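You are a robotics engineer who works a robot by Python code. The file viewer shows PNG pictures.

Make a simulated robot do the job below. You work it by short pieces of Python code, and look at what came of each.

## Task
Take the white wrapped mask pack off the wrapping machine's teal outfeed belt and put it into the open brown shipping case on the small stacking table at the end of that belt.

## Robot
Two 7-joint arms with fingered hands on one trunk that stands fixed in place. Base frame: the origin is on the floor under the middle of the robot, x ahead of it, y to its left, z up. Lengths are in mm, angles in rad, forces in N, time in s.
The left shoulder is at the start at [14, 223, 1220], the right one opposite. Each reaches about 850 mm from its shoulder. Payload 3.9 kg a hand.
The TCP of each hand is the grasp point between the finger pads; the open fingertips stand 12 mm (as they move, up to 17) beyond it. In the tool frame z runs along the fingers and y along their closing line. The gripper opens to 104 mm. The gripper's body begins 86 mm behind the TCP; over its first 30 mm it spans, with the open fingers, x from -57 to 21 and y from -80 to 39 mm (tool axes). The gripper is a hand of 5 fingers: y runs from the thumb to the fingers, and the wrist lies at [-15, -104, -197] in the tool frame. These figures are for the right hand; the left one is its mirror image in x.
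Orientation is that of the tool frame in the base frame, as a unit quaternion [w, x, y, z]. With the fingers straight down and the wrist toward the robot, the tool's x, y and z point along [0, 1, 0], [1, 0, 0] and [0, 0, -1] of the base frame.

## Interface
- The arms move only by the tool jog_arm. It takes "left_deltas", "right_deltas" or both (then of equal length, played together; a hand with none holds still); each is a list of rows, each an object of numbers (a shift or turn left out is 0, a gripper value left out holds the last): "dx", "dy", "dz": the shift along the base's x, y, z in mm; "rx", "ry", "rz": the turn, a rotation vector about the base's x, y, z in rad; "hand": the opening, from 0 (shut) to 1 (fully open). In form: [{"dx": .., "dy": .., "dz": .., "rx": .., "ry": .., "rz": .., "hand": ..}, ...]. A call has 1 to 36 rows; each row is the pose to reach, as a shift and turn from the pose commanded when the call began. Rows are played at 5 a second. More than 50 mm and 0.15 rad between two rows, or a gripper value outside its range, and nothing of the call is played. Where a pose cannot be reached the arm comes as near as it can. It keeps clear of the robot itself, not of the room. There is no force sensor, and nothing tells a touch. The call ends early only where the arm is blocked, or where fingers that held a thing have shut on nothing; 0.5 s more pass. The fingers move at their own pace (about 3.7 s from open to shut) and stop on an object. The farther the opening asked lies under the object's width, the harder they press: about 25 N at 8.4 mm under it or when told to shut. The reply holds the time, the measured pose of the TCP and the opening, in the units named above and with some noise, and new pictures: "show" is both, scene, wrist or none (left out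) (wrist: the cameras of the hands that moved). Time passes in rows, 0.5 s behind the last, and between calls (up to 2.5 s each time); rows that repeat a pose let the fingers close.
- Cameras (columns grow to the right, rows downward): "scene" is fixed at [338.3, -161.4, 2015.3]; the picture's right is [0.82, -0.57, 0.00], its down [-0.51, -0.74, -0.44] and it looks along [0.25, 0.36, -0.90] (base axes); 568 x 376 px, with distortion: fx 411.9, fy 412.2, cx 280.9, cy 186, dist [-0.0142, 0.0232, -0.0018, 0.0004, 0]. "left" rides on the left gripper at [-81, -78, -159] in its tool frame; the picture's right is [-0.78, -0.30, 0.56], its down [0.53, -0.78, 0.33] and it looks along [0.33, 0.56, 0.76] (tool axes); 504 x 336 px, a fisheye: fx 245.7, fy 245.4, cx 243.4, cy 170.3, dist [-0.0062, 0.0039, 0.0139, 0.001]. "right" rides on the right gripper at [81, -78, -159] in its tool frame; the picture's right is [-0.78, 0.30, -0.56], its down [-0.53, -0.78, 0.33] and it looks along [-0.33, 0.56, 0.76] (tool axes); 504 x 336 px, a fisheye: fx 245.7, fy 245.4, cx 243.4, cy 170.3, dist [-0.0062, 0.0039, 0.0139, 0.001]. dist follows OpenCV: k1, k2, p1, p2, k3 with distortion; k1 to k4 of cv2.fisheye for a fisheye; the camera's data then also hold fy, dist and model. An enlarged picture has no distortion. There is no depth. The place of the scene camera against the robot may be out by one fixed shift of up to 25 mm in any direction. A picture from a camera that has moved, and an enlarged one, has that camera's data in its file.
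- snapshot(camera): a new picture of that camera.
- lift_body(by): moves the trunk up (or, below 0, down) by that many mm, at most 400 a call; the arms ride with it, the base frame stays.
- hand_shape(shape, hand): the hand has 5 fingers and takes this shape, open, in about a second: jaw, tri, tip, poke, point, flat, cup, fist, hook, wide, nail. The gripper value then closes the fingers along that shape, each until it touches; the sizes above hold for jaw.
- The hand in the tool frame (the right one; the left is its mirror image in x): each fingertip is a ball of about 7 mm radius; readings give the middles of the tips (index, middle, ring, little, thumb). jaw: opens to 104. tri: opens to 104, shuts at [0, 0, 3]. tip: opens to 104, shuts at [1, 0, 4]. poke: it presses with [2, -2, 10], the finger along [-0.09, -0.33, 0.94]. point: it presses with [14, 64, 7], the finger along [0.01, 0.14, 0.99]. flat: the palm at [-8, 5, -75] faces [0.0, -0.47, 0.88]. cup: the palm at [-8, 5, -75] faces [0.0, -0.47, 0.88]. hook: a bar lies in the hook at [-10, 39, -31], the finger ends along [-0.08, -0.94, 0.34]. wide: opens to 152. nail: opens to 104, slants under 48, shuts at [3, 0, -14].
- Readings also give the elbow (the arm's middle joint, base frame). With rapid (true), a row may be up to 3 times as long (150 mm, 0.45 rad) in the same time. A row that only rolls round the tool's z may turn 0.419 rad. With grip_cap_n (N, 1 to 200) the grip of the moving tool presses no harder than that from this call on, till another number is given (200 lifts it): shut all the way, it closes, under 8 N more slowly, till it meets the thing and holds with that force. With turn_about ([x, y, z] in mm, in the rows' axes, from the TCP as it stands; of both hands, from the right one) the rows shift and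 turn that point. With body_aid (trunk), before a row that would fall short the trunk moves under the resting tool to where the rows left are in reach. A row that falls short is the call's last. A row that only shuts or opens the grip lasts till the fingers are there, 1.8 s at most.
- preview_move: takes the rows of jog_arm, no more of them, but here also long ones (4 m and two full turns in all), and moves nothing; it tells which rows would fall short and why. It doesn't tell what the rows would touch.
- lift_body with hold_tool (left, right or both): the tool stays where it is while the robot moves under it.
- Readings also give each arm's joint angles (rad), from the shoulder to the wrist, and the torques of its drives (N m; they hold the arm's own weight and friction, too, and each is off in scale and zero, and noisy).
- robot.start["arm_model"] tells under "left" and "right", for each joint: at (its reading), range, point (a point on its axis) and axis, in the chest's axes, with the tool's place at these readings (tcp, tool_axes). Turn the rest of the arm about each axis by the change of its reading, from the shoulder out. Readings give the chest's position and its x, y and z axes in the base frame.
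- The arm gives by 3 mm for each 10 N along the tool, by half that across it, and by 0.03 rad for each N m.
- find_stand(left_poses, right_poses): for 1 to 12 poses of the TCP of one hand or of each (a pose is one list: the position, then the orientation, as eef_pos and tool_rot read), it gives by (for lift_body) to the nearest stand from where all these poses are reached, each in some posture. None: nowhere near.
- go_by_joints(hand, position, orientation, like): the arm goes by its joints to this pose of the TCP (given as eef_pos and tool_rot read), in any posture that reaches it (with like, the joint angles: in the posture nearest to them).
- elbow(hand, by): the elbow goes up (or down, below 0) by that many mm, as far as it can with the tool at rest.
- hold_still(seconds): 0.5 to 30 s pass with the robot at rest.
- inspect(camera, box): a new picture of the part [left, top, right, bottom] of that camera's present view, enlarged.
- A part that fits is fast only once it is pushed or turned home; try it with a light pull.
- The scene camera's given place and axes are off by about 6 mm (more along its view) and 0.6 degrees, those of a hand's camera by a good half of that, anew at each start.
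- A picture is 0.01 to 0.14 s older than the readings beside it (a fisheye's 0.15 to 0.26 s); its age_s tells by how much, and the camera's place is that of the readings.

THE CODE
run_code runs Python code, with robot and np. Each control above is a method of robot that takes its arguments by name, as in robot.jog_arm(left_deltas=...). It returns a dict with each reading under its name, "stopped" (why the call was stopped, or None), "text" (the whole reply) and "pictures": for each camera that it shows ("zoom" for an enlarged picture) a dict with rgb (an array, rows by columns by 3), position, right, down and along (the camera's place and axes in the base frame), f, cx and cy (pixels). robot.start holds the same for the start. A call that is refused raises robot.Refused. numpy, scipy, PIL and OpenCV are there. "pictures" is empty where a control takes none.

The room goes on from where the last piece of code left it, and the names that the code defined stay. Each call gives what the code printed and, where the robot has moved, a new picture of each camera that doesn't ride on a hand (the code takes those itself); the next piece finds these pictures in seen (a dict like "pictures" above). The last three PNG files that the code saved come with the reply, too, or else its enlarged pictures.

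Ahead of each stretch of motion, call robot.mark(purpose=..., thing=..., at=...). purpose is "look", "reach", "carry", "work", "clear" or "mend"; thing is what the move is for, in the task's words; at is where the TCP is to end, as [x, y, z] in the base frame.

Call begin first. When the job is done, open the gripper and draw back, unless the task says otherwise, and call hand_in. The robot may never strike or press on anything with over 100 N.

Request:
begin()

```text
The code runs in /workdir/runs/start0.
t: 0.0
left_eef_pos: [390.8, 194.6, 1469.7]
left_tool_rot: [0.0, 0.706, 0.708, 0.0]
left_opening: 103.7
left_shape: jaw
left_fingertips: [[-6.1, 57.2, 2.8], [11.2, 59.0, 4.8], [28.1, 60.6, 0.3], [43.5, 56.8, -19.3], [0.1, -58.6, 2.5]]
left_joint angles: [2.52, 0.592, -1.419, 1.311, -1.408, 1.932, -2.375]
left_joint torques: [10.79, -4.05, 4.51, -2.04, -0.51, -0.52, 0.04]
left_elbow: [179.9, 391.2, 1447.7]
right_eef_pos: [295.8, -57.6, 1414.9]
right_tool_rot: [0.0, 0.708, 0.707, 0.0]
right_opening: 104.0
right_shape: jaw
right_fingertips: [[5.4, 57.7, 2.0], [-10.9, 59.2, 4.2], [-28.5, 58.2, -0.5], [-43.3, 56.6, -19.1], [0.3, -59.0, 2.3]]
right_joint angles: [2.445, 0.403, -1.187, 1.656, -1.309, 2.011, -1.791]
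right_joint torques: [6.84, -0.24, 5.52, -4.99, -0.63, -0.25, -0.01]
right_elbow: [208.4, -334.6, 1460.3]
trunk travel left (down, up): [-334.0, 57.0]
chest position: [-26.2, -0.3, 1220.4]
chest axes: [[0.9999, -0.0002, -0.0134], [0.0002, 1.0, -0.0006], [0.0134, 0.0005, 0.9999]]
at 0 s; pictures: scene
```

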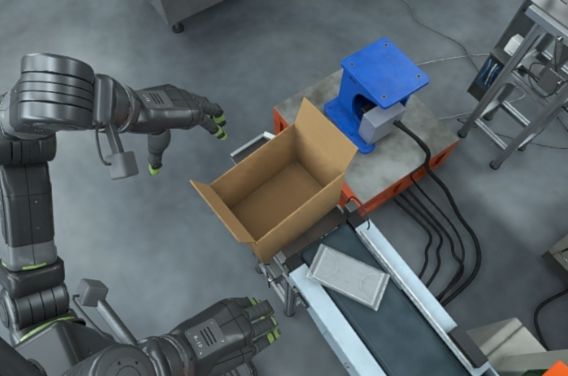

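```python
from PIL import Image
print(robot.start.keys())
print(robot.start['arm_model'])
def save(p,name,s=1):
    im=Image.fromarray(p['rgb'])
    if s!=1: im=im.resize((int(im.width*s),int(im.height*s)),Image.LANCZOS)
    im.save(name)
def info(p): print({k:v for k,v in p.items() if k!='rgb'}, p['rgb'].shape)
S0=robot.snapshot(camera='scene')['pictures']['scene']; info(S0)
R0=robot.snapshot(camera='right')['pictures']['right']; info(R0)
L0=robot.snapshot(camera='left')['pictures']['left']; info(L0)
save(S0,'s.png',2);save(R0,'r.png',2);save(L0,'l.png',2)
```

```text
dict_keys(['stopped', 'text', 't', 'left_eef_pos', 'left_tool_rot', 'left_opening', 'left_shape', 'left_fingertips', 'left_joint angles', 'left_joint torques', 'left_elbow', 'right_eef_pos', 'right_tool_rot', 'right_opening', 'right_shape', 'right_fingertips', 'right_joint angles', 'right_joint torques', 'right_elbow', 'trunk travel left (down, up)', 'chest position', 'chest axes', 'pictures', 'arm_model'])
{'left': {'at': [2.51991, 0.59202, -1.41913, 1.31074, -1.40866, 1.93156, -2.37452], 'range': [[-1.15192, 2.96706], [-0.40143, 2.56563], [-2.56563, 2.56563], [0.03491, 2.51327], [-2.86234, 2.86234], [-2.00713, 2.00713], [-3.00197, 3.00197]], 'point': [[39.6, 152.9, 0.7], [39.6, 222.4, 0.7], [87.0, 277.2, 67.1], [201.8, 388.7, 232.6], [240.7, 340.8, 309.8], [305.6, 207.2, 452.0], [339.4, 207.3, 408.6]], 'axis': [[0.0, -1.0, -0.0006], [-0.8131, -0.0003, 0.5821], [-0.4831, -0.5577, -0.675], [0.8528, -0.1251, -0.507], [-0.3159, 0.6496, -0.6916], [0.548, 0.7199, 0.4259], [-0.6132, -0.0005, 0.7899]], 'slides': [False, False, False, False, False, False, False], 'tcp': [412.9, 192.3, 256.3], 'tool_axes': [[-0.0003, 1.0, 0.0005], [0.9999, 0.0003, 0.0143], [0.0143, 0.0005, -0.9999]]}, 'right': {'at': [2.44503, 0.403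, -1.18613, 1.65614, -1.3097, 2.00992, -1.79036], 'range': [[-1.15192, 2.96706], [-0.40143, 2.56563], [-2.56563, 2.56563], [0.03491, 2.51327], [-2.86234, 2.86234], [-2.00713, 2.00713], [-3.00197, 3.00197]], 'point': [[39.6, -154.2, 0.5], [39.6, -223.7, 0.5], [97.6, -262.3, 69.8], [231.8, -335.3, 242.0], [233.3, -256.2, 301.3], [211.7, -74.7, 395.5], [245.4, -74.7, 352.0]], 'axis': [[0.0, -1.0, -0.0006], [0.7672, 0.0004, -0.6414], [0.59, -0.3926, 0.7055], [-0.8055, -0.3455, 0.4814], [-0.1049, 0.8827, 0.4581], [-0.7713, 0.2186, -0.5977], [0.6127, 0.0013, -0.7903]], 'slides': [False, False, False, False, False, False, False], 'tcp': [318.9, -59.4, 199.7], 'tool_axes': [[-0.0001, 1.0, 0.0015], [0.9999, 0.0001, 0.0138], [0.0138, 0.0015, -0.9999]]}}
{'position': array([ 338.3, -161.4, 2015.3]), 'right': array([ 0.8227, -0.5685,  0.    ]), 'down': array([-0.5118, -0.7406, -0.4354]), 'along': array([ 0.2475,  0.3582, -0.9002]), 'f': 411.9, 'cx': 280.9, 'cy': 186.0, 'fy': 412.2, 'dist': array([-0.0142,  0.0232, -0.0018,  0.0004,  0.    ]), 'model': 'radial', 'age_s': 0.041} (376, 568, 3)
{'position': array([ 218.3,   24.3, 1573.6]), 'right': array([ 0.295 , -0.7768,  0.5566]), 'down': array([-0.7769, -0.534 , -0.3335]), 'along': array([ 0.5562, -0.334 , -0.761 ]), 'f': 245.7, 'cx': 243.4, 'cy': 170.3, 'fy': 245.4, 'dist': array([-0.0062,  0.0039,  0.0139,  0.001 ]), 'model': 'fisheye', 'age_s': 0.232} (336, 504, 3)
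{'position': array([ 313. ,  112.1, 1629.9]), 'right': array([-0.2956, -0.7763, -0.5567]), 'down': array([-0.7772,  0.5343, -0.3324]), 'along': array([ 0.5556,  0.3344, -0.7612]), 'f': 245.7, 'cx': 243.4, 'cy': 170.3, 'fy': 245.4, 'dist': array([-0.0062,  0.0039,  0.0139,  0.001 ]), 'model': 'fisheye', 'age_s': 0.234} (336, 504, 3)
at 0 s; pictures: s.png, r.png, l.png
```

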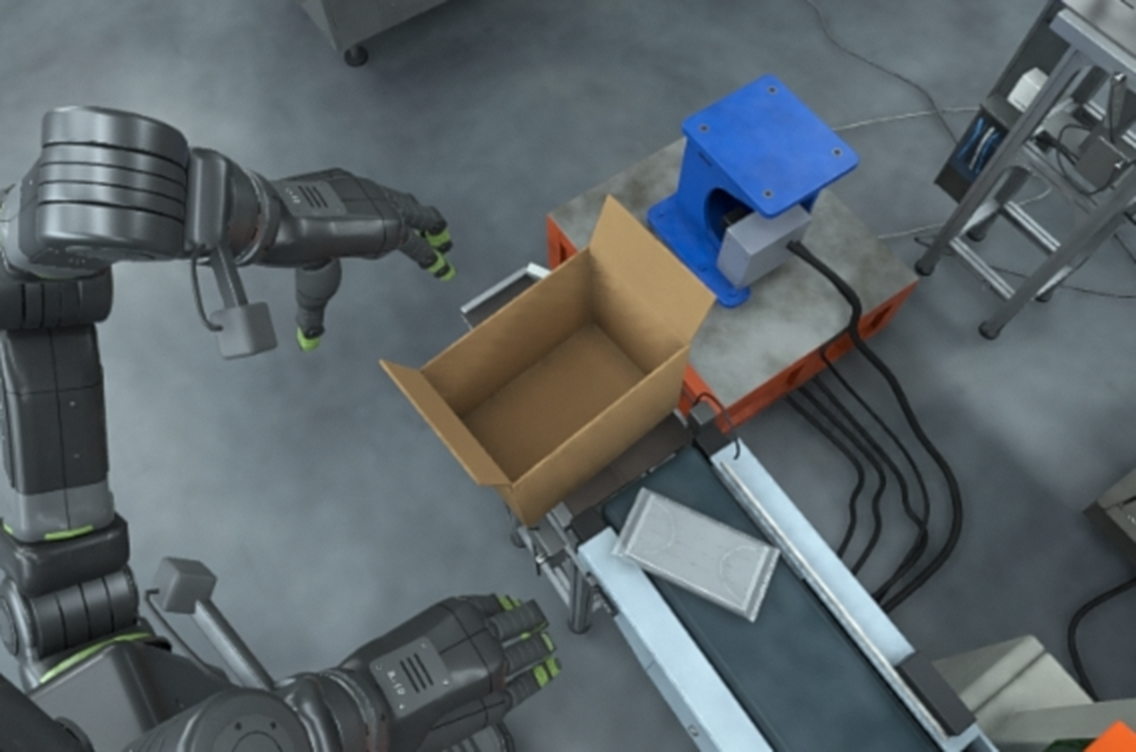

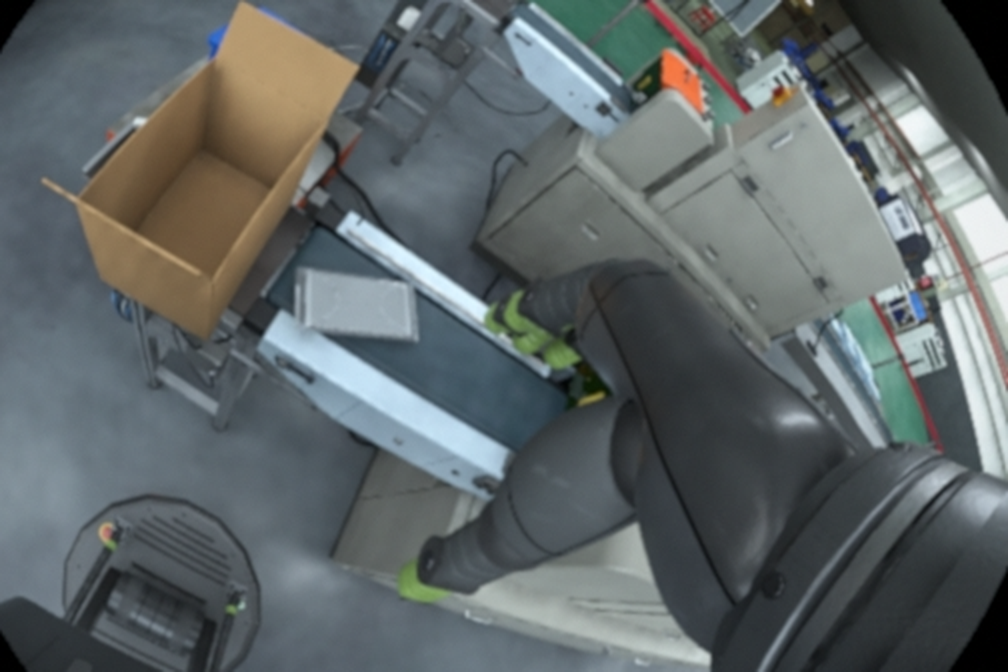

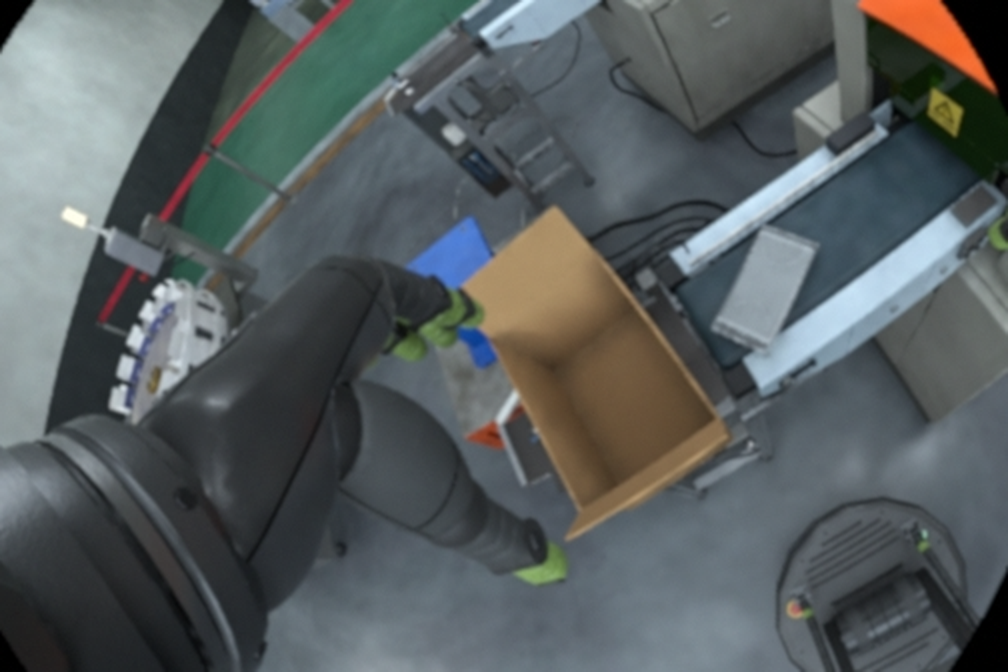

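```python
def insp(cam,box):
    r=robot.inspect(camera=cam,box=box); p=r['pictures']['zoom']; return p
Zs=insp('scene',[285,220,415,330]); info(Zs)
Zr=insp('right',[125,105,235,195]); info(Zr)
Zl=insp('left',[330,95,440,195]); info(Zl)
save(Zs,'s.png');save(Zr,'r.png');save(Zl,'l.png')
```

```text
{'position': array([ 338.3, -161.4, 2015.3]), 'right': array([ 0.8227, -0.5685,  0.    ]), 'down': array([-0.5118, -0.7406, -0.4354]), 'along': array([ 0.2475,  0.3582, -0.9002]), 'f': 1403.3, 'cx': 47.8, 'cy': -115.9, 'age_s': 0.041} (377, 568, 3)
{'position': array([ 218.3,   24.3, 1573.6]), 'right': array([ 0.295 , -0.7768,  0.5566]), 'down': array([-0.7769, -0.534 , -0.3335]), 'along': array([ 0.5562, -0.334 , -0.761 ]), 'f': 1000.3, 'cx': 538.2, 'cy': 345.5, 'age_s': 0.232} (504, 504, 3)
{'position': array([ 313. ,  112.1, 1629.9]), 'right': array([-0.2956, -0.7763, -0.5567]), 'down': array([-0.7772,  0.5343, -0.3324]), 'along': array([ 0.5556,  0.3344, -0.7612]), 'f': 717.8, 'cx': -265.5, 'cy': 352.9, 'age_s': 0.234} (504, 504, 3)
at 0 s; pictures: s.png, r.png, l.png
```

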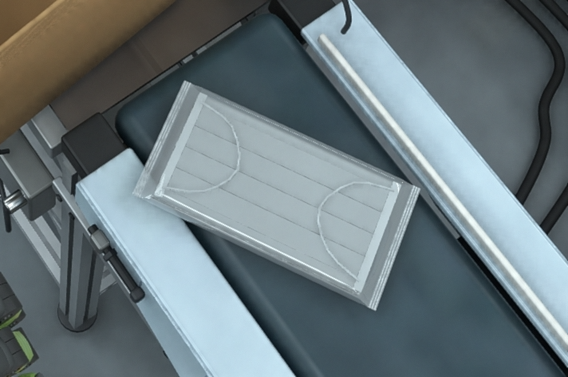

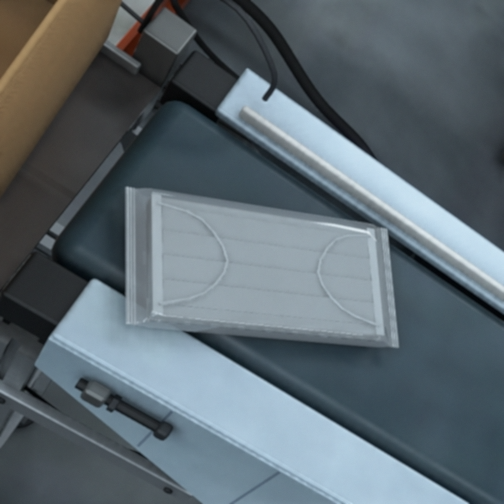

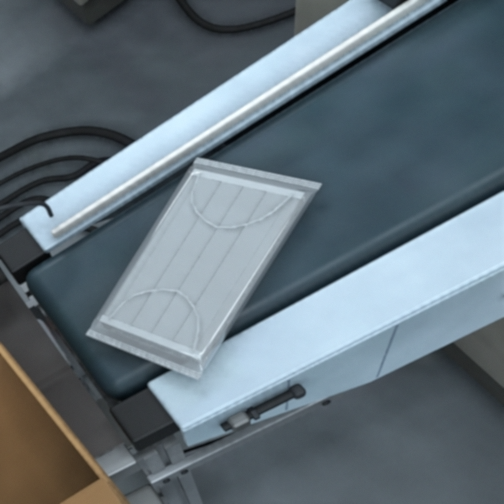

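```python
import cv2
np.set_printoptions(precision=1,suppress=True)
def ray(p,uv):
    fx=p['f']; fy=p.get('fy',fx)
    K=np.array([[fx,0,p['cx']],[0,fy,p['cy']],[0,0,1.]])
    pt=np.array([[uv]],float)
    if p.get('model')=='fisheye': x,y=cv2.fisheye.undistortPoints(pt,K,np.array(p['dist']))[0,0]
    elif 'dist' in p: x,y=cv2.undistortPoints(pt,K,np.array(p['dist']))[0,0]
    else: x,y=(uv[0]-p['cx'])/fx,(uv[1]-p['cy'])/fy
    d=x*np.array(p['right'])+y*np.array(p['down'])+np.array(p['along'])
    return np.array(p['position'],float),d/np.linalg.norm(d)
def proj(p,X):
    X=np.atleast_2d(np.array(X,float))-p['position']
    c=X@np.array([p['right'],p['down'],p['along']]).T
    fx=p['f']; fy=p.get('fy',fx)
    K=np.array([[fx,0,p['cx']],[0,fy,p['cy']],[0,0,1.]])
    if p.get('model')=='fisheye': return cv2.fisheye.projectPoints(c[None],np.zeros(3),np.zeros(3),K,np.array(p['dist']))[0][0]
    return cv2.projectPoints(c,np.zeros(3),np.zeros(3),K,np.array(p.get('dist',np.zeros(5))))[0][:,0]
def tri(*obs):
    A=np.zeros((3,3));b=np.zeros(3);rs=[ray(p,uv) for p,uv in obs]
    for o,d in rs:
        M=np.eye(3)-np.outer(d,d);A+=M;b+=M@o
    X=np.linalg.solve(A,b)
    return X,np.array([np.linalg.norm(np.cross(X-o,d)) for o,d in rs])
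def onz(p,uv,z):
    o,d=ray(p,uv);return o+d*(z-o[2])/d[2]
pts={'A':[(186,81),(126,187),(87,334)],'B':[(133,193),(127,324),(198,379)],'C':[(376,310),(398,348),(322,185)],'D':[(420,188),(387,228),(197,157)],
'nearcover_in':[(130,149),(95,279),(148,383)],'nearcover_out':[(77,184),(50,338),(183,428)],'rod_end':[(322,37),(244,112),(55,234)],
'loop1':[(239,157),(229,261),(165,290)],'loop2':[(319,211),(318,271),(226,229)]}
P={}
for k,v in pts.items():
    X,e=tri((Zs,v[0]),(Zr,v[1]),(Zl,v[2]));P[k]=X;print(k,X,e, tri((Zs,v[0]),(Zr,v[1]))[0],tri((Zs,v[0]),(Zl,v[2]))[0],tri((Zr,v[1]),(Zl,v[2]))[0])
for a,b in ['AB','BC','CD','DA']: print(a,b,np.linalg.norm(P[a]-P[b]))
Bs=insp('scene',[175,85,375,285]); 
Br=insp('right',[10,0,200,190]); 
Bl=insp('left',[215,90,405,280]);
save(Bs,'s.png',2);save(Br,'r.png',2);save(Bl,'l.png',2)
```

```text
A [638.   72.9 869.7] [6.3 4.5 8. ] [649.9  79.2 848.3] [636.9  70.3 874.3] [610.1  71.8 918.3]
B [542.3  19.3 874.9] [8.  3.8 7.4] [553.2  24.3 848.7] [540.7  17.8 887.3] [525.4  20.3 909.4]
C [ 644.2 -164.1  880.2] [7.5 2.3 6.5] [ 652.5 -163.6  867. ] [ 642.6 -163.5  887.7] [ 626.3 -156.7  907.4]
D [ 737.6 -110.3  881.1] [5.6 2.5 6.3] [ 746.1 -108.7  869.6] [ 735.8 -110.8  886.3] [ 713.6 -103.2  913.4]
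nearcover_in [565.9  54.  859.6] [6.8 3.8 7.3] [576.9  59.8 834.7] [564.5  51.7 868.6] [546.4  53.7 899.5]
nearcover_out [511.7  54.6 860. ] [7.6 5.2 7.3] [523.1  61.9 825.8] [510.   51.8 877. ] [496.7  54.  894.2]
rod_end [758.3  37.  870.8] [5.8 3.1 7.5] [768.3  41.1 858.4] [757.9  35.4 871.8] [725.   38.  915.9]
loop1 [631.5 -10.3 877.2] [9.7 5.2 4.6] [637.8  -8.  866.1] [628.8  -8.6 891.6] [629.8 -13.9 872.5]
loop2 [651.7 -78.1 895.2] [ 7.7  5.  10.2] [664.9 -75.5 875.7] [650.9 -80.5 896.8] [613.8 -65.7 957.3]
A B 109.76455478263635
B C 209.91200374651066
C D 107.81873032018095
D A 208.85636565062532
at 0 s; pictures: s.png, r.png, l.png
```

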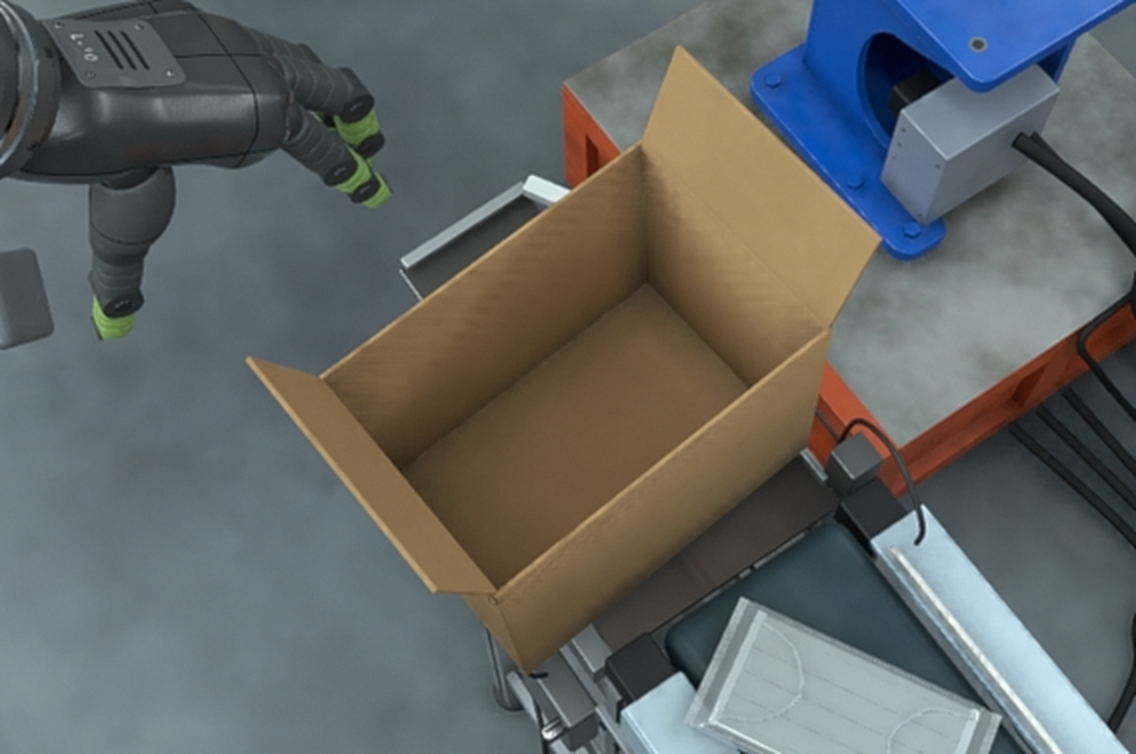

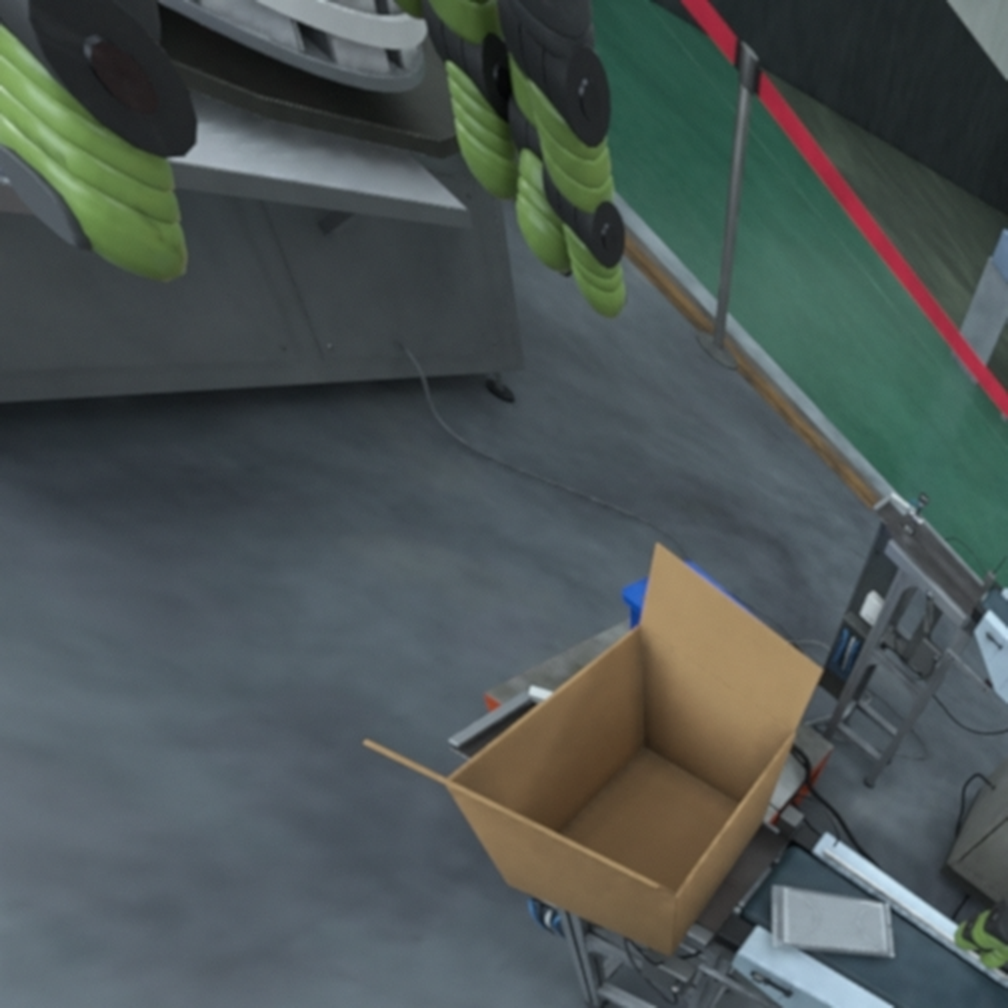

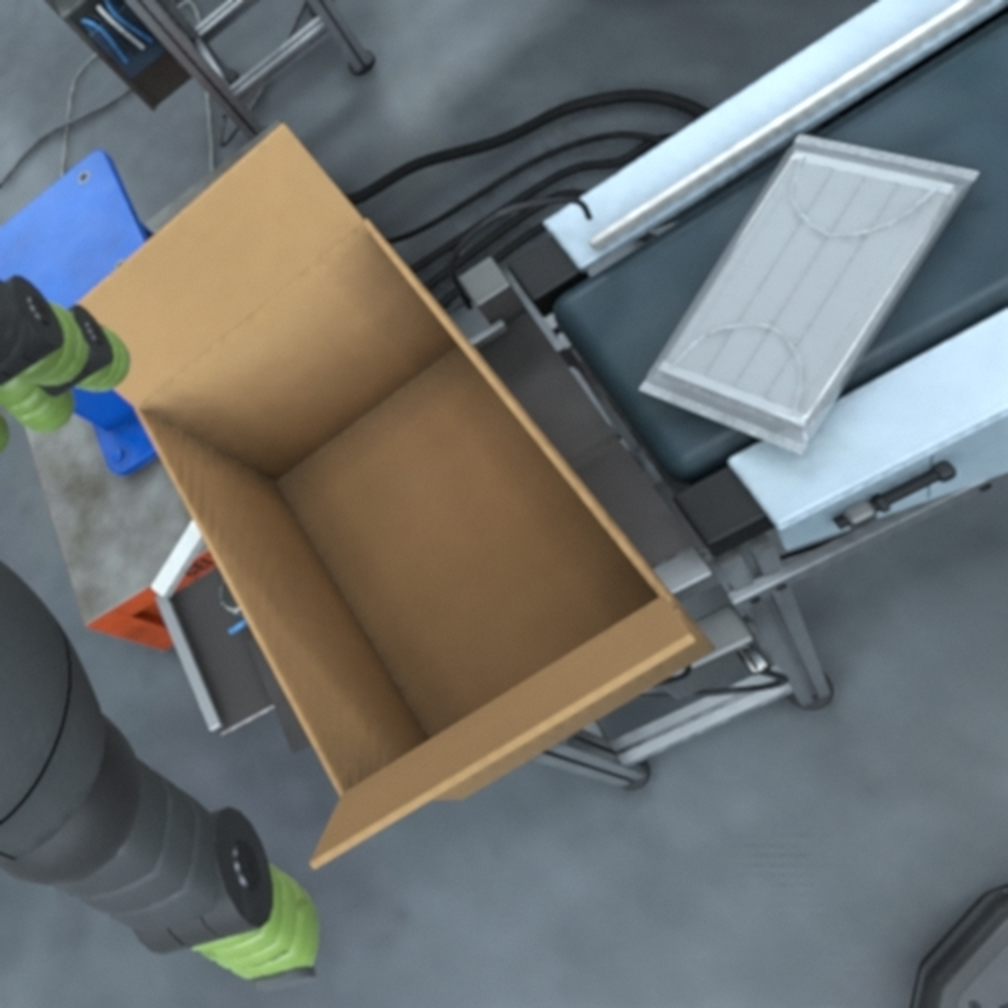

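```python
bp={'rimNL':[(320,378),(449,782),(340,797)],'rimFL':[(642,142),(638,628),(137,408)],'rimFR':[(831,330),(794,735),(367,220)],'rimNR':[(497,598),(675,896),(671,597)],
'flapNL':[(247,358),(364,742),(313,866)],'flapNR':[(435,592),(659,887),(696,639)],'flapFL':[(679,45),(657,543),None],'flapFR':[(881,239),(822,670),(283,123)],
'floorFL':[(647,282),(645,746),(277,480)],'botNR':[(529,672),(669,954),(713,648)]}
OBS=[]
for k,v in bp.items():
    ob=[(p,((uv[0]+.5)/2-.5,(uv[1]+.5)/2-.5)) for p,uv in zip((Bs,Br,Bl),v) if uv]
    X,e=tri(*ob);P[k]=X;print(k,X,e)
    for c,p,uv in zip('srl',(Bs,Br,Bl),v):
        if uv: OBS.append((k,c,p,((uv[0]+.5)/2-.5,(uv[1]+.5)/2-.5)))
for k,v in pts.items():
    if 'loop' in k: continue
    for c,p,uv in zip('srl',(Zs,Zr,Zl),v): OBS.append((k,c,p,uv))
from scipy.spatial.transform import Rotation as Rot
def Rq(q): return Rot.from_quat([q[1],q[2],q[3],q[0]])
def qof(R): q=R.as_quat(); return [float(q[3]),float(q[0]),float(q[1]),float(q[2])]
st=robot.start
H1=insp('scene',[135,85,245,190]);H2=insp('scene',[200,275,300,375])
from PIL import ImageDraw
def overlay(p,Xs,name,s=2,lines=[]):
    im=Image.fromarray(p['rgb']);im=im.resize((int(im.width*s),int(im.height*s)),Image.LANCZOS);d=ImageDraw.Draw(im)
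    if len(Xs):
      for u,v in (proj(p,Xs)+.5)*s-.5: d.ellipse([u-3,v-3,u+3,v+3],outline='red')
    for L in lines:
        d.line([tuple(x) for x in (proj(p,L)+.5)*s-.5],fill='yellow')
    im.save(name)
tl=Rq(st['left_tool_rot']).apply(st['left_fingertips'])+st['left_eef_pos']
tr=Rq(st['right_tool_rot']).apply(st['right_fingertips'])+st['right_eef_pos']
overlay(H1,tl,'a.png');overlay(H2,tr,'b.png');overlay(Br,tl,'c.png')
```

```text
rimNL [ 446.4  345.3 1025.6] [7.2 7.  6.7]
rimFL [ 745.7  368.1 1047.6] [4.4 8.3 5.2]
rimFR [ 759.8  157.2 1055.4] [2.5 5.5 5.4]
rimNR [ 459.5  131.8 1037.6] [6.6 7.4 7.8]
flapNL [ 402.2  336.4 1121.7] [8.9 8.9 6.6]
flapNR [ 419.3  129.5 1125.4] [6.9 5.7 7.3]
flapFL [ 774.6  369.6 1146.3] [6.4 6.4]
flapFR [ 786.3  161.  1151.5] [2.9 6.2 4.6]
floorFL [753.9 360.8 830.1] [4.9 7.3 8.2]
botNR [473.7 133.  811.1] [9.6 7.1 9.8]
at 0 s; pictures: a.png, b.png, c.png
```

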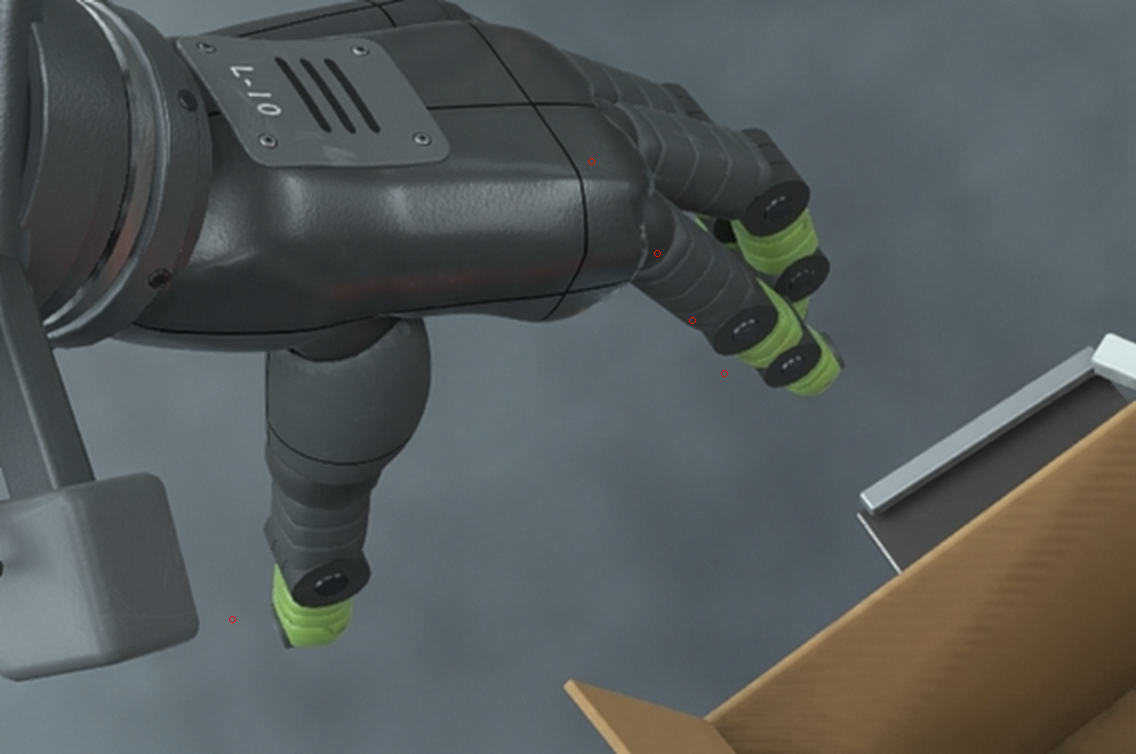

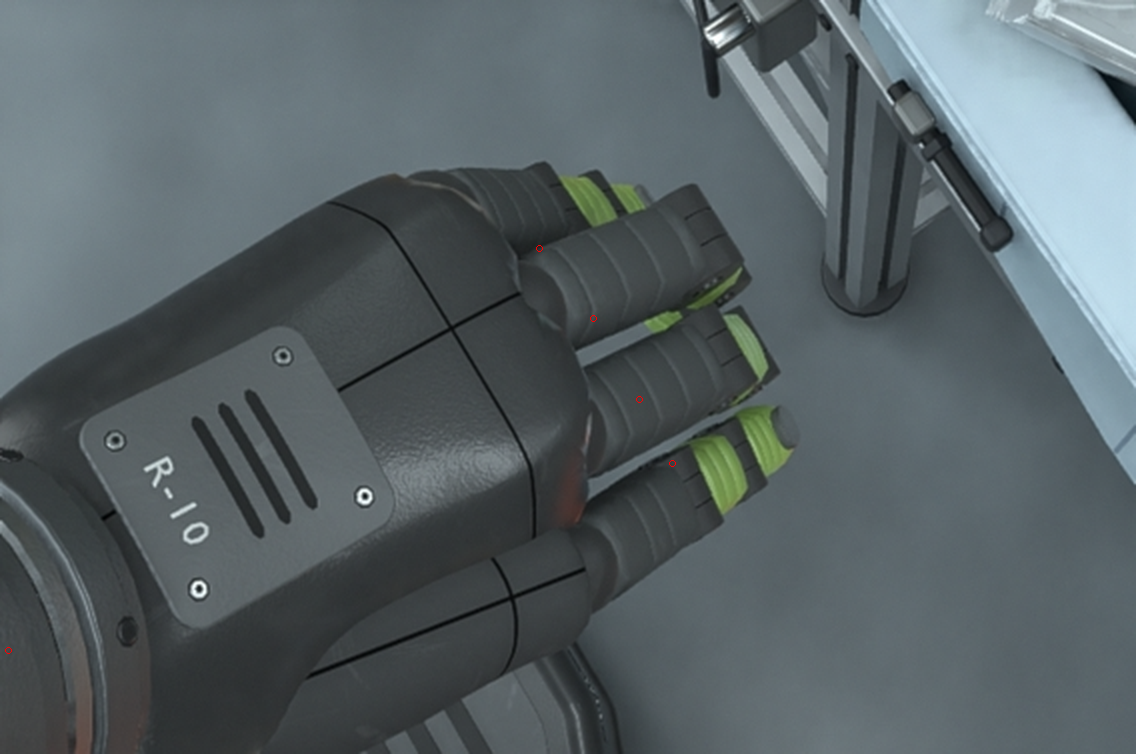

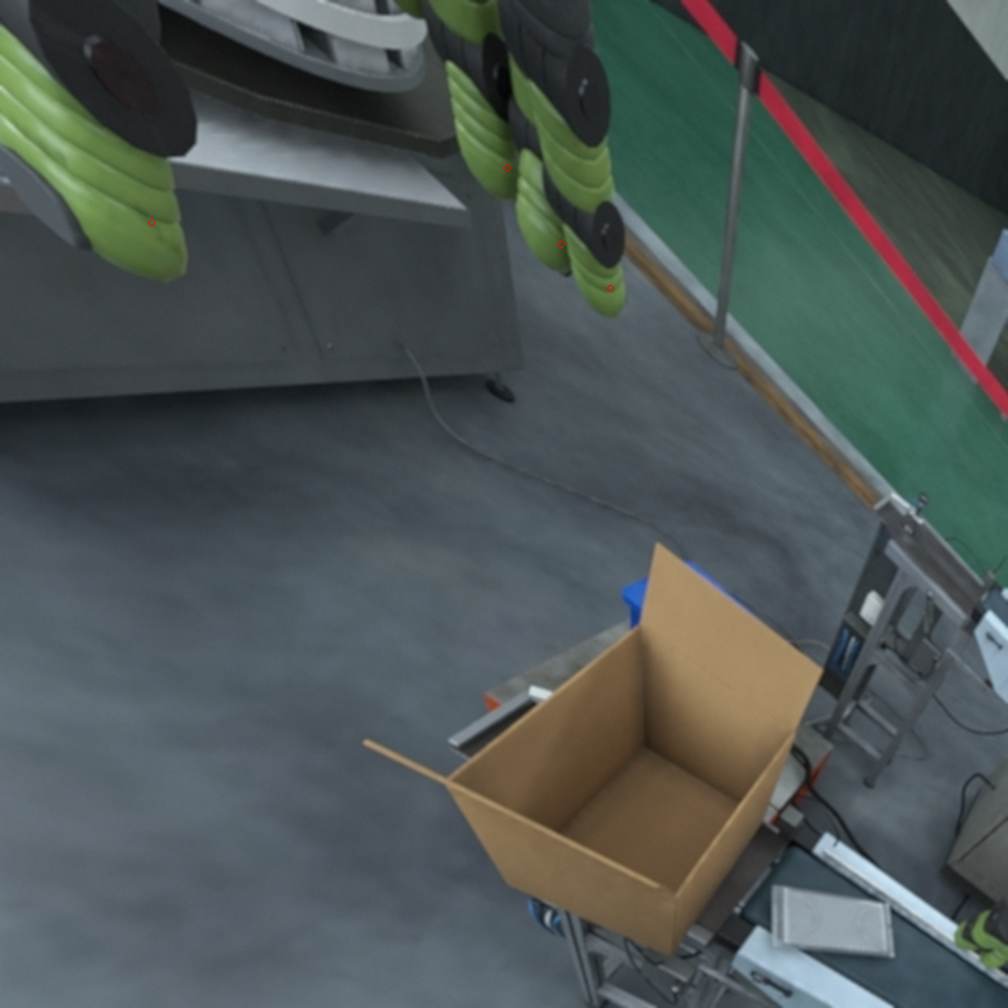

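```python
from scipy.optimize import least_squares
h=lambda uv:((uv[0]+.5)/2-.5,(uv[1]+.5)/2-.5)
KN=[(tl[4],'s',H1,h((312,622))),(tl[0],'s',H1,h((815,366))),(tr[3],'s',H2,h((768,440))),(tr[0],'s',H2,h((625,215))),
(tl[4],'r',Br,h((140,232))),(tl[0],'r',Br,h((602,294))),(tl[3],'r',Br,h((495,174))),(tl[2],'r',Br,h((548,247)))]
def corr(p,c):
    q=dict(p);M=np.array([p['right'],p['down'],p['along']]).T
    q['position']=p['position']+M@c[:3];M2=M@Rot.from_rotvec(c[3:]).as_matrix()
    q['right'],q['down'],q['along']=M2.T;return q
def BA(verbose=True):
    names=sorted({o[0] for o in OBS})
    def un(x): return {c:x[6*i:6*i+6] for i,c in enumerate('srl')},{n:x[18+3*i:21+3*i] for i,n in enumerate(names)}
    def f(x):
        C,Q=un(x);r=[]
        for k,c,p,uv in OBS:
            o,d=ray(corr(p,C[c]),uv);v=Q[k]-o;r+=list(np.cross(v/np.linalg.norm(v),d)*p['f']/1.0)
        for X,c,p,uv in KN:
            o,d=ray(corr(p,C[c]),uv);r+=list(np.cross(X-o,d)/2.0)
        r+=list(C['s'][:3]/14)+list(C['s'][3:]/0.008)
        for c in 'rl': r+=list(C[c][:3]/3)+list(C[c][3:]/0.006)
        for g,s in [(['rimNL','rimFL','rimFR','rimNR'],1.5),(list('ABCD'),3),(['nearcover_in','nearcover_out'],2)]:
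            z=np.array([Q[k][2] for k in g]);r+=list((z-z.mean())/s)
        r+=list((Q['rimNR']-Q['botNR'])[:2]/3)+list((Q['rimFL']-Q['floorFL'])[:2]/4)
        return np.array(r)
    x0=np.concatenate([np.zeros(18)]+[P[n] for n in names])
    s=least_squares(f,x0,x_scale=np.r_[np.tile([1,1,1,.001,.001,.001],3),np.ones(3*len(names))],loss='soft_l1')
    C,Q=un(s.x);cov=np.linalg.inv(s.jac.T@s.jac);_,E=un(np.sqrt(np.diag(cov)))
    if verbose:
        print(s.cost)
        for c in C: print(c,C[c][:3],np.degrees(C[c][3:]).round(2).tolist())
        for n in names: print(n,Q[n],E[n])
    return C,Q
C,Q=BA()
Z2=insp('scene',[300,238,396,314]);save(Z2,'a.png',2)
Z3=insp('right',[140,125,215,180]);save(Z3,'b.png',2)
Z4=insp('left',[352,110,414,178]);save(Z4,'c.png',2)
```

```text
46.90755432050002
s [-10.3   0.3  -5.1] [-0.14, -0.64, 0.01]
r [ 2.3 -2.4 -1.7] [-0.02, -0.08, 0.1]
l [-3.   2.4 -6.2] [-0.09, -0.16, 0.03]
A [609.   74.1 922.1] [ 5.9  3.  11.1]
B [520.   23.5 923.3] [ 4.7  2.8 11. ]
C [ 619.7 -151.5  921. ] [ 5.8  3.8 10.8]
D [708.1 -99.8 922.8] [ 7.1  3.5 11. ]
botNR [451.8 128.4 876.6] [ 4.7  3.4 14.9]
flapFL [ 738.4  352.  1180.5] [7.3 6.3 9.2]
flapFR [ 754.4  158.1 1180.8] [6.6 3.2 7.2]
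flapNL [ 386.7  318.7 1164.8] [2.9 5.6 9.6]
flapNR [ 403.3  126.4 1163.3] [2.7 2.7 7.4]
floorFL [713.8 343.1 891.8] [ 8.4  6.5 14. ]
nearcover_in [541.   56.1 912.7] [ 5.2  2.9 11.5]
nearcover_out [489.6  56.8 912.6] [ 4.5  2.9 11.6]
rimFL [ 711.1  351.4 1089.5] [6.9 5.4 8.5]
rimFR [ 728.6  154.6 1089.8] [6.9 3.3 8.4]
rimNL [ 424.5  321.5 1088.9] [3.4 4.9 8.5]
rimNR [ 439.9  127.2 1088.6] [3.3 2.9 8.5]
rod_end [724.3  40.5 919.8] [ 7.6  3.1 11.5]
at 0 s; pictures: a.png, b.png, c.png
```

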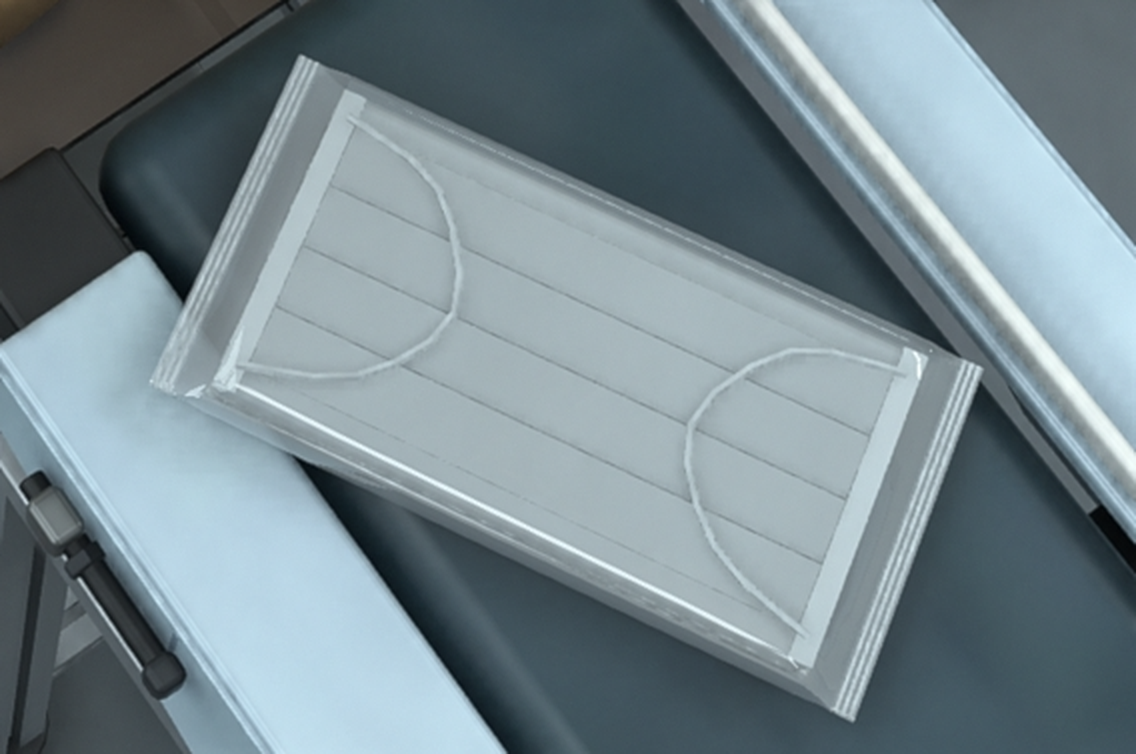

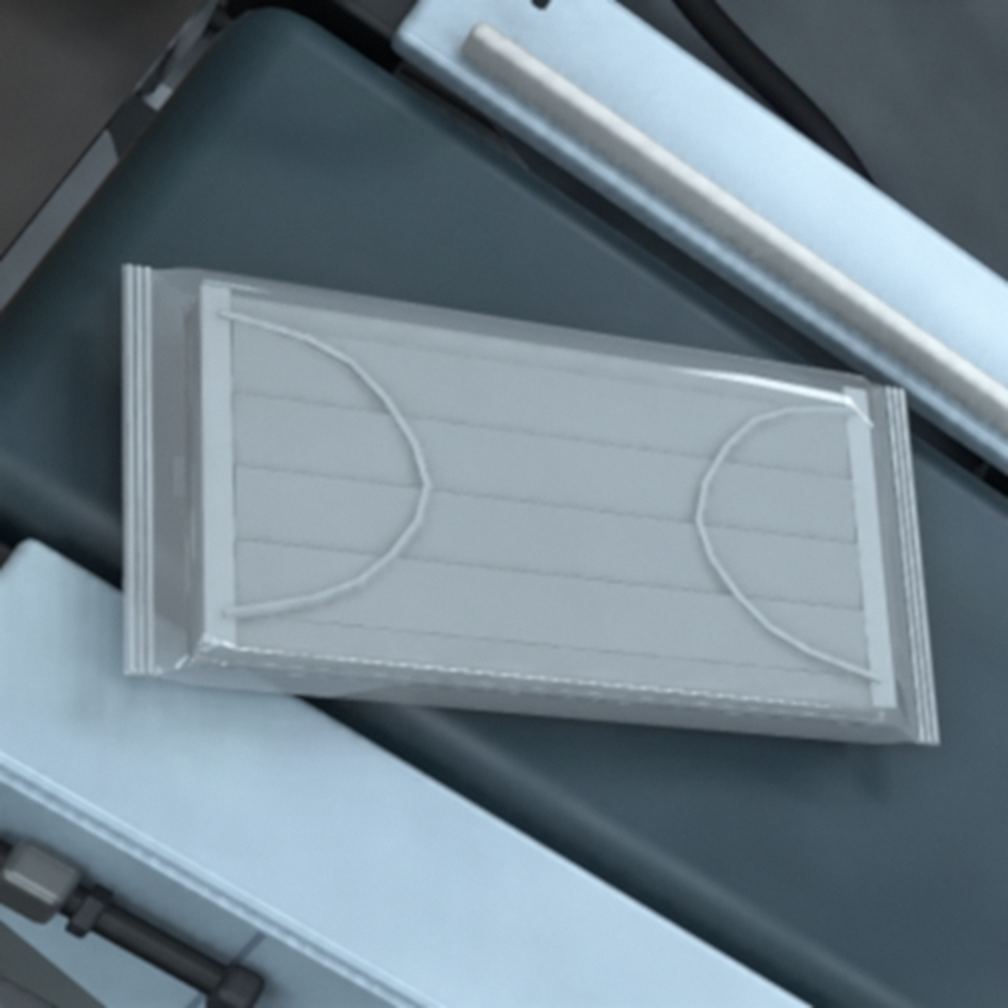

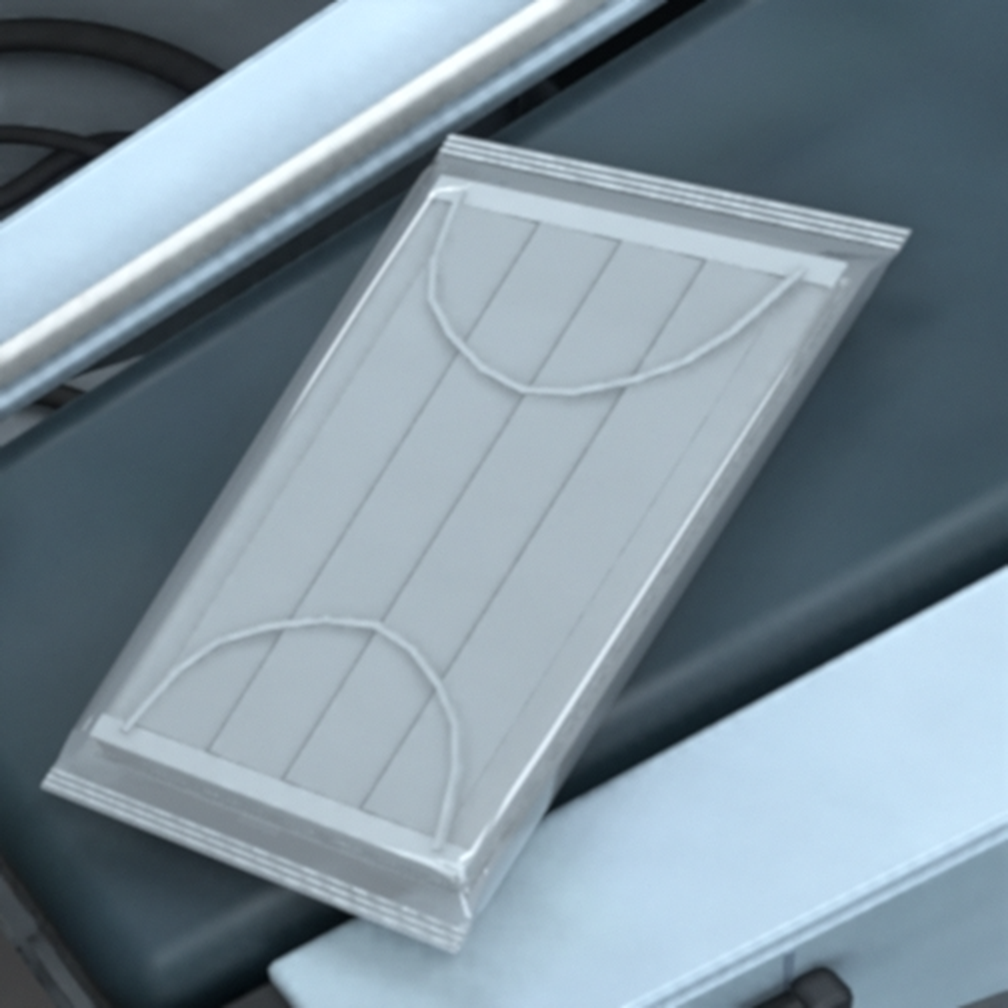

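```python
AM=robot.start['arm_model']
def Rtool(yaw,alpha=0,beta=0):
    # yaw: direction of thumb->fingers; alpha: wrist tilts over the TCP; beta: about closing line
    R0=Rot.from_matrix(np.array([[0,1,0],[1,0,0],[0,0,-1.]]).T)
    return Rot.from_euler('z',yaw,degrees=True)*Rot.from_euler('x',beta,degrees=True)*Rot.from_euler('y',alpha,degrees=True)*R0
print(Rtool(0,20).apply([15,-104,-197]))
def fk(side,q,state):
    m=AM[side];R=np.eye(3);t=np.zeros(3);ptsj=[];ax=[]
    for i in range(7):
        p=np.array(m['point'][i]);a=np.array(m['axis'][i]);a=a/np.linalg.norm(a)
        ptsj.append(R@p+t);ax.append(R@a)
        Ri=Rot.from_rotvec(a*(q[i]-m['at'][i])).as_matrix()
        t=R@(p-Ri@p)+t;R=R@Ri
    Cm=np.array(state['chest axes']).T;c=np.array(state['chest position'])
    return Cm@(R@m['tcp']+t)+c, Cm@R@np.array(m['tool_axes']).T, np.array(ptsj)@Cm.T+c, np.array(ax)@Cm.T
o=fk('left',st['left_joint angles'],st);print(o[0],o[2])
def rows(state,side,poses):
    p0=np.array(state[side+'_eef_pos']);R0=Rq(state[side+'_tool_rot']);out=[]
    for ps in poses:
        d=np.array(ps[0])-p0;r=(ps[1]*R0.inv()).as_rotvec()
        row=dict(zip(['dx','dy','dz','rx','ry','rz'],map(float,np.r_[d,r])))
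        if len(ps)>2 and ps[2] is not None: row['hand']=float(ps[2])
        out.append(row)
    return out
for side,yw in (('left',-85),('right',95)):
    poses=[([614,-39,1060],Rtool(30)),([620,-39,910],Rtool(30)),([600,-20,1180],Rtool(30)),([570,230,1200],Rtool(yw,10)),([570,230,1050],Rtool(yw,18)),([570,230,900],Rtool(yw,18))]
    print(side,robot.preview_move(**{side+'_deltas':rows(st,side,poses)})['text'])
    print(robot.find_stand(**{side+'_poses':[list(p)+qof(R) for p,R in poses]})['text'])
A1=insp('scene',[0,30,240,280])
overlay(corr(A1,C['s']),o[2][3:],'a.png')
```

```text
[-30.4  15.  220.7]
[ 389.9  192.  1471. ] [[  13.4  152.6 1220.5]
 [  13.4  222.1 1220.4]
 [  61.7  276.9 1286.2]
 [ 178.8  388.5 1450.1]
 [ 218.6  340.6 1526.8]
 [ 285.4  207.  1668.1]
 [ 318.6  207.1 1624.3]]
left left hand would fall short: row 4, 5, 6 (row 4: joint 7 at its end (1 is at the shoulder); short by 107.0 mm and 0.855 rad; another posture of the arm reaches the last pose; with body_aid the robot looks for a place from which the rows are in reach)
left fingertips at the last pose, as now bent (base frame): [[568.0, 174.0, 880.0], [585.0, 175.0, 879.0], [602.0, 174.0, 883.0], [618.0, 172.0, 902.0], [565.0, 285.0, 917.0]]
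by: None
right right hand would fall short: row 4, 5, 6 (row 4: joint 7 at its end (1 is at the shoulder); short by 203.0 mm and 0.908 rad; no clear posture reaches the last pose from here; with body_aid the robot looks for a place from which the rows are in reach)
right fingertips at the last pose, as now bent (base frame): [[559.0, 282.0, 880.0], [576.0, 285.0, 879.0], [593.0, 287.0, 883.0], [607.0, 293.0, 901.0], [575.0, 172.0, 917.0]]
by: None
at 0 s; pictures: scene, a.png
```

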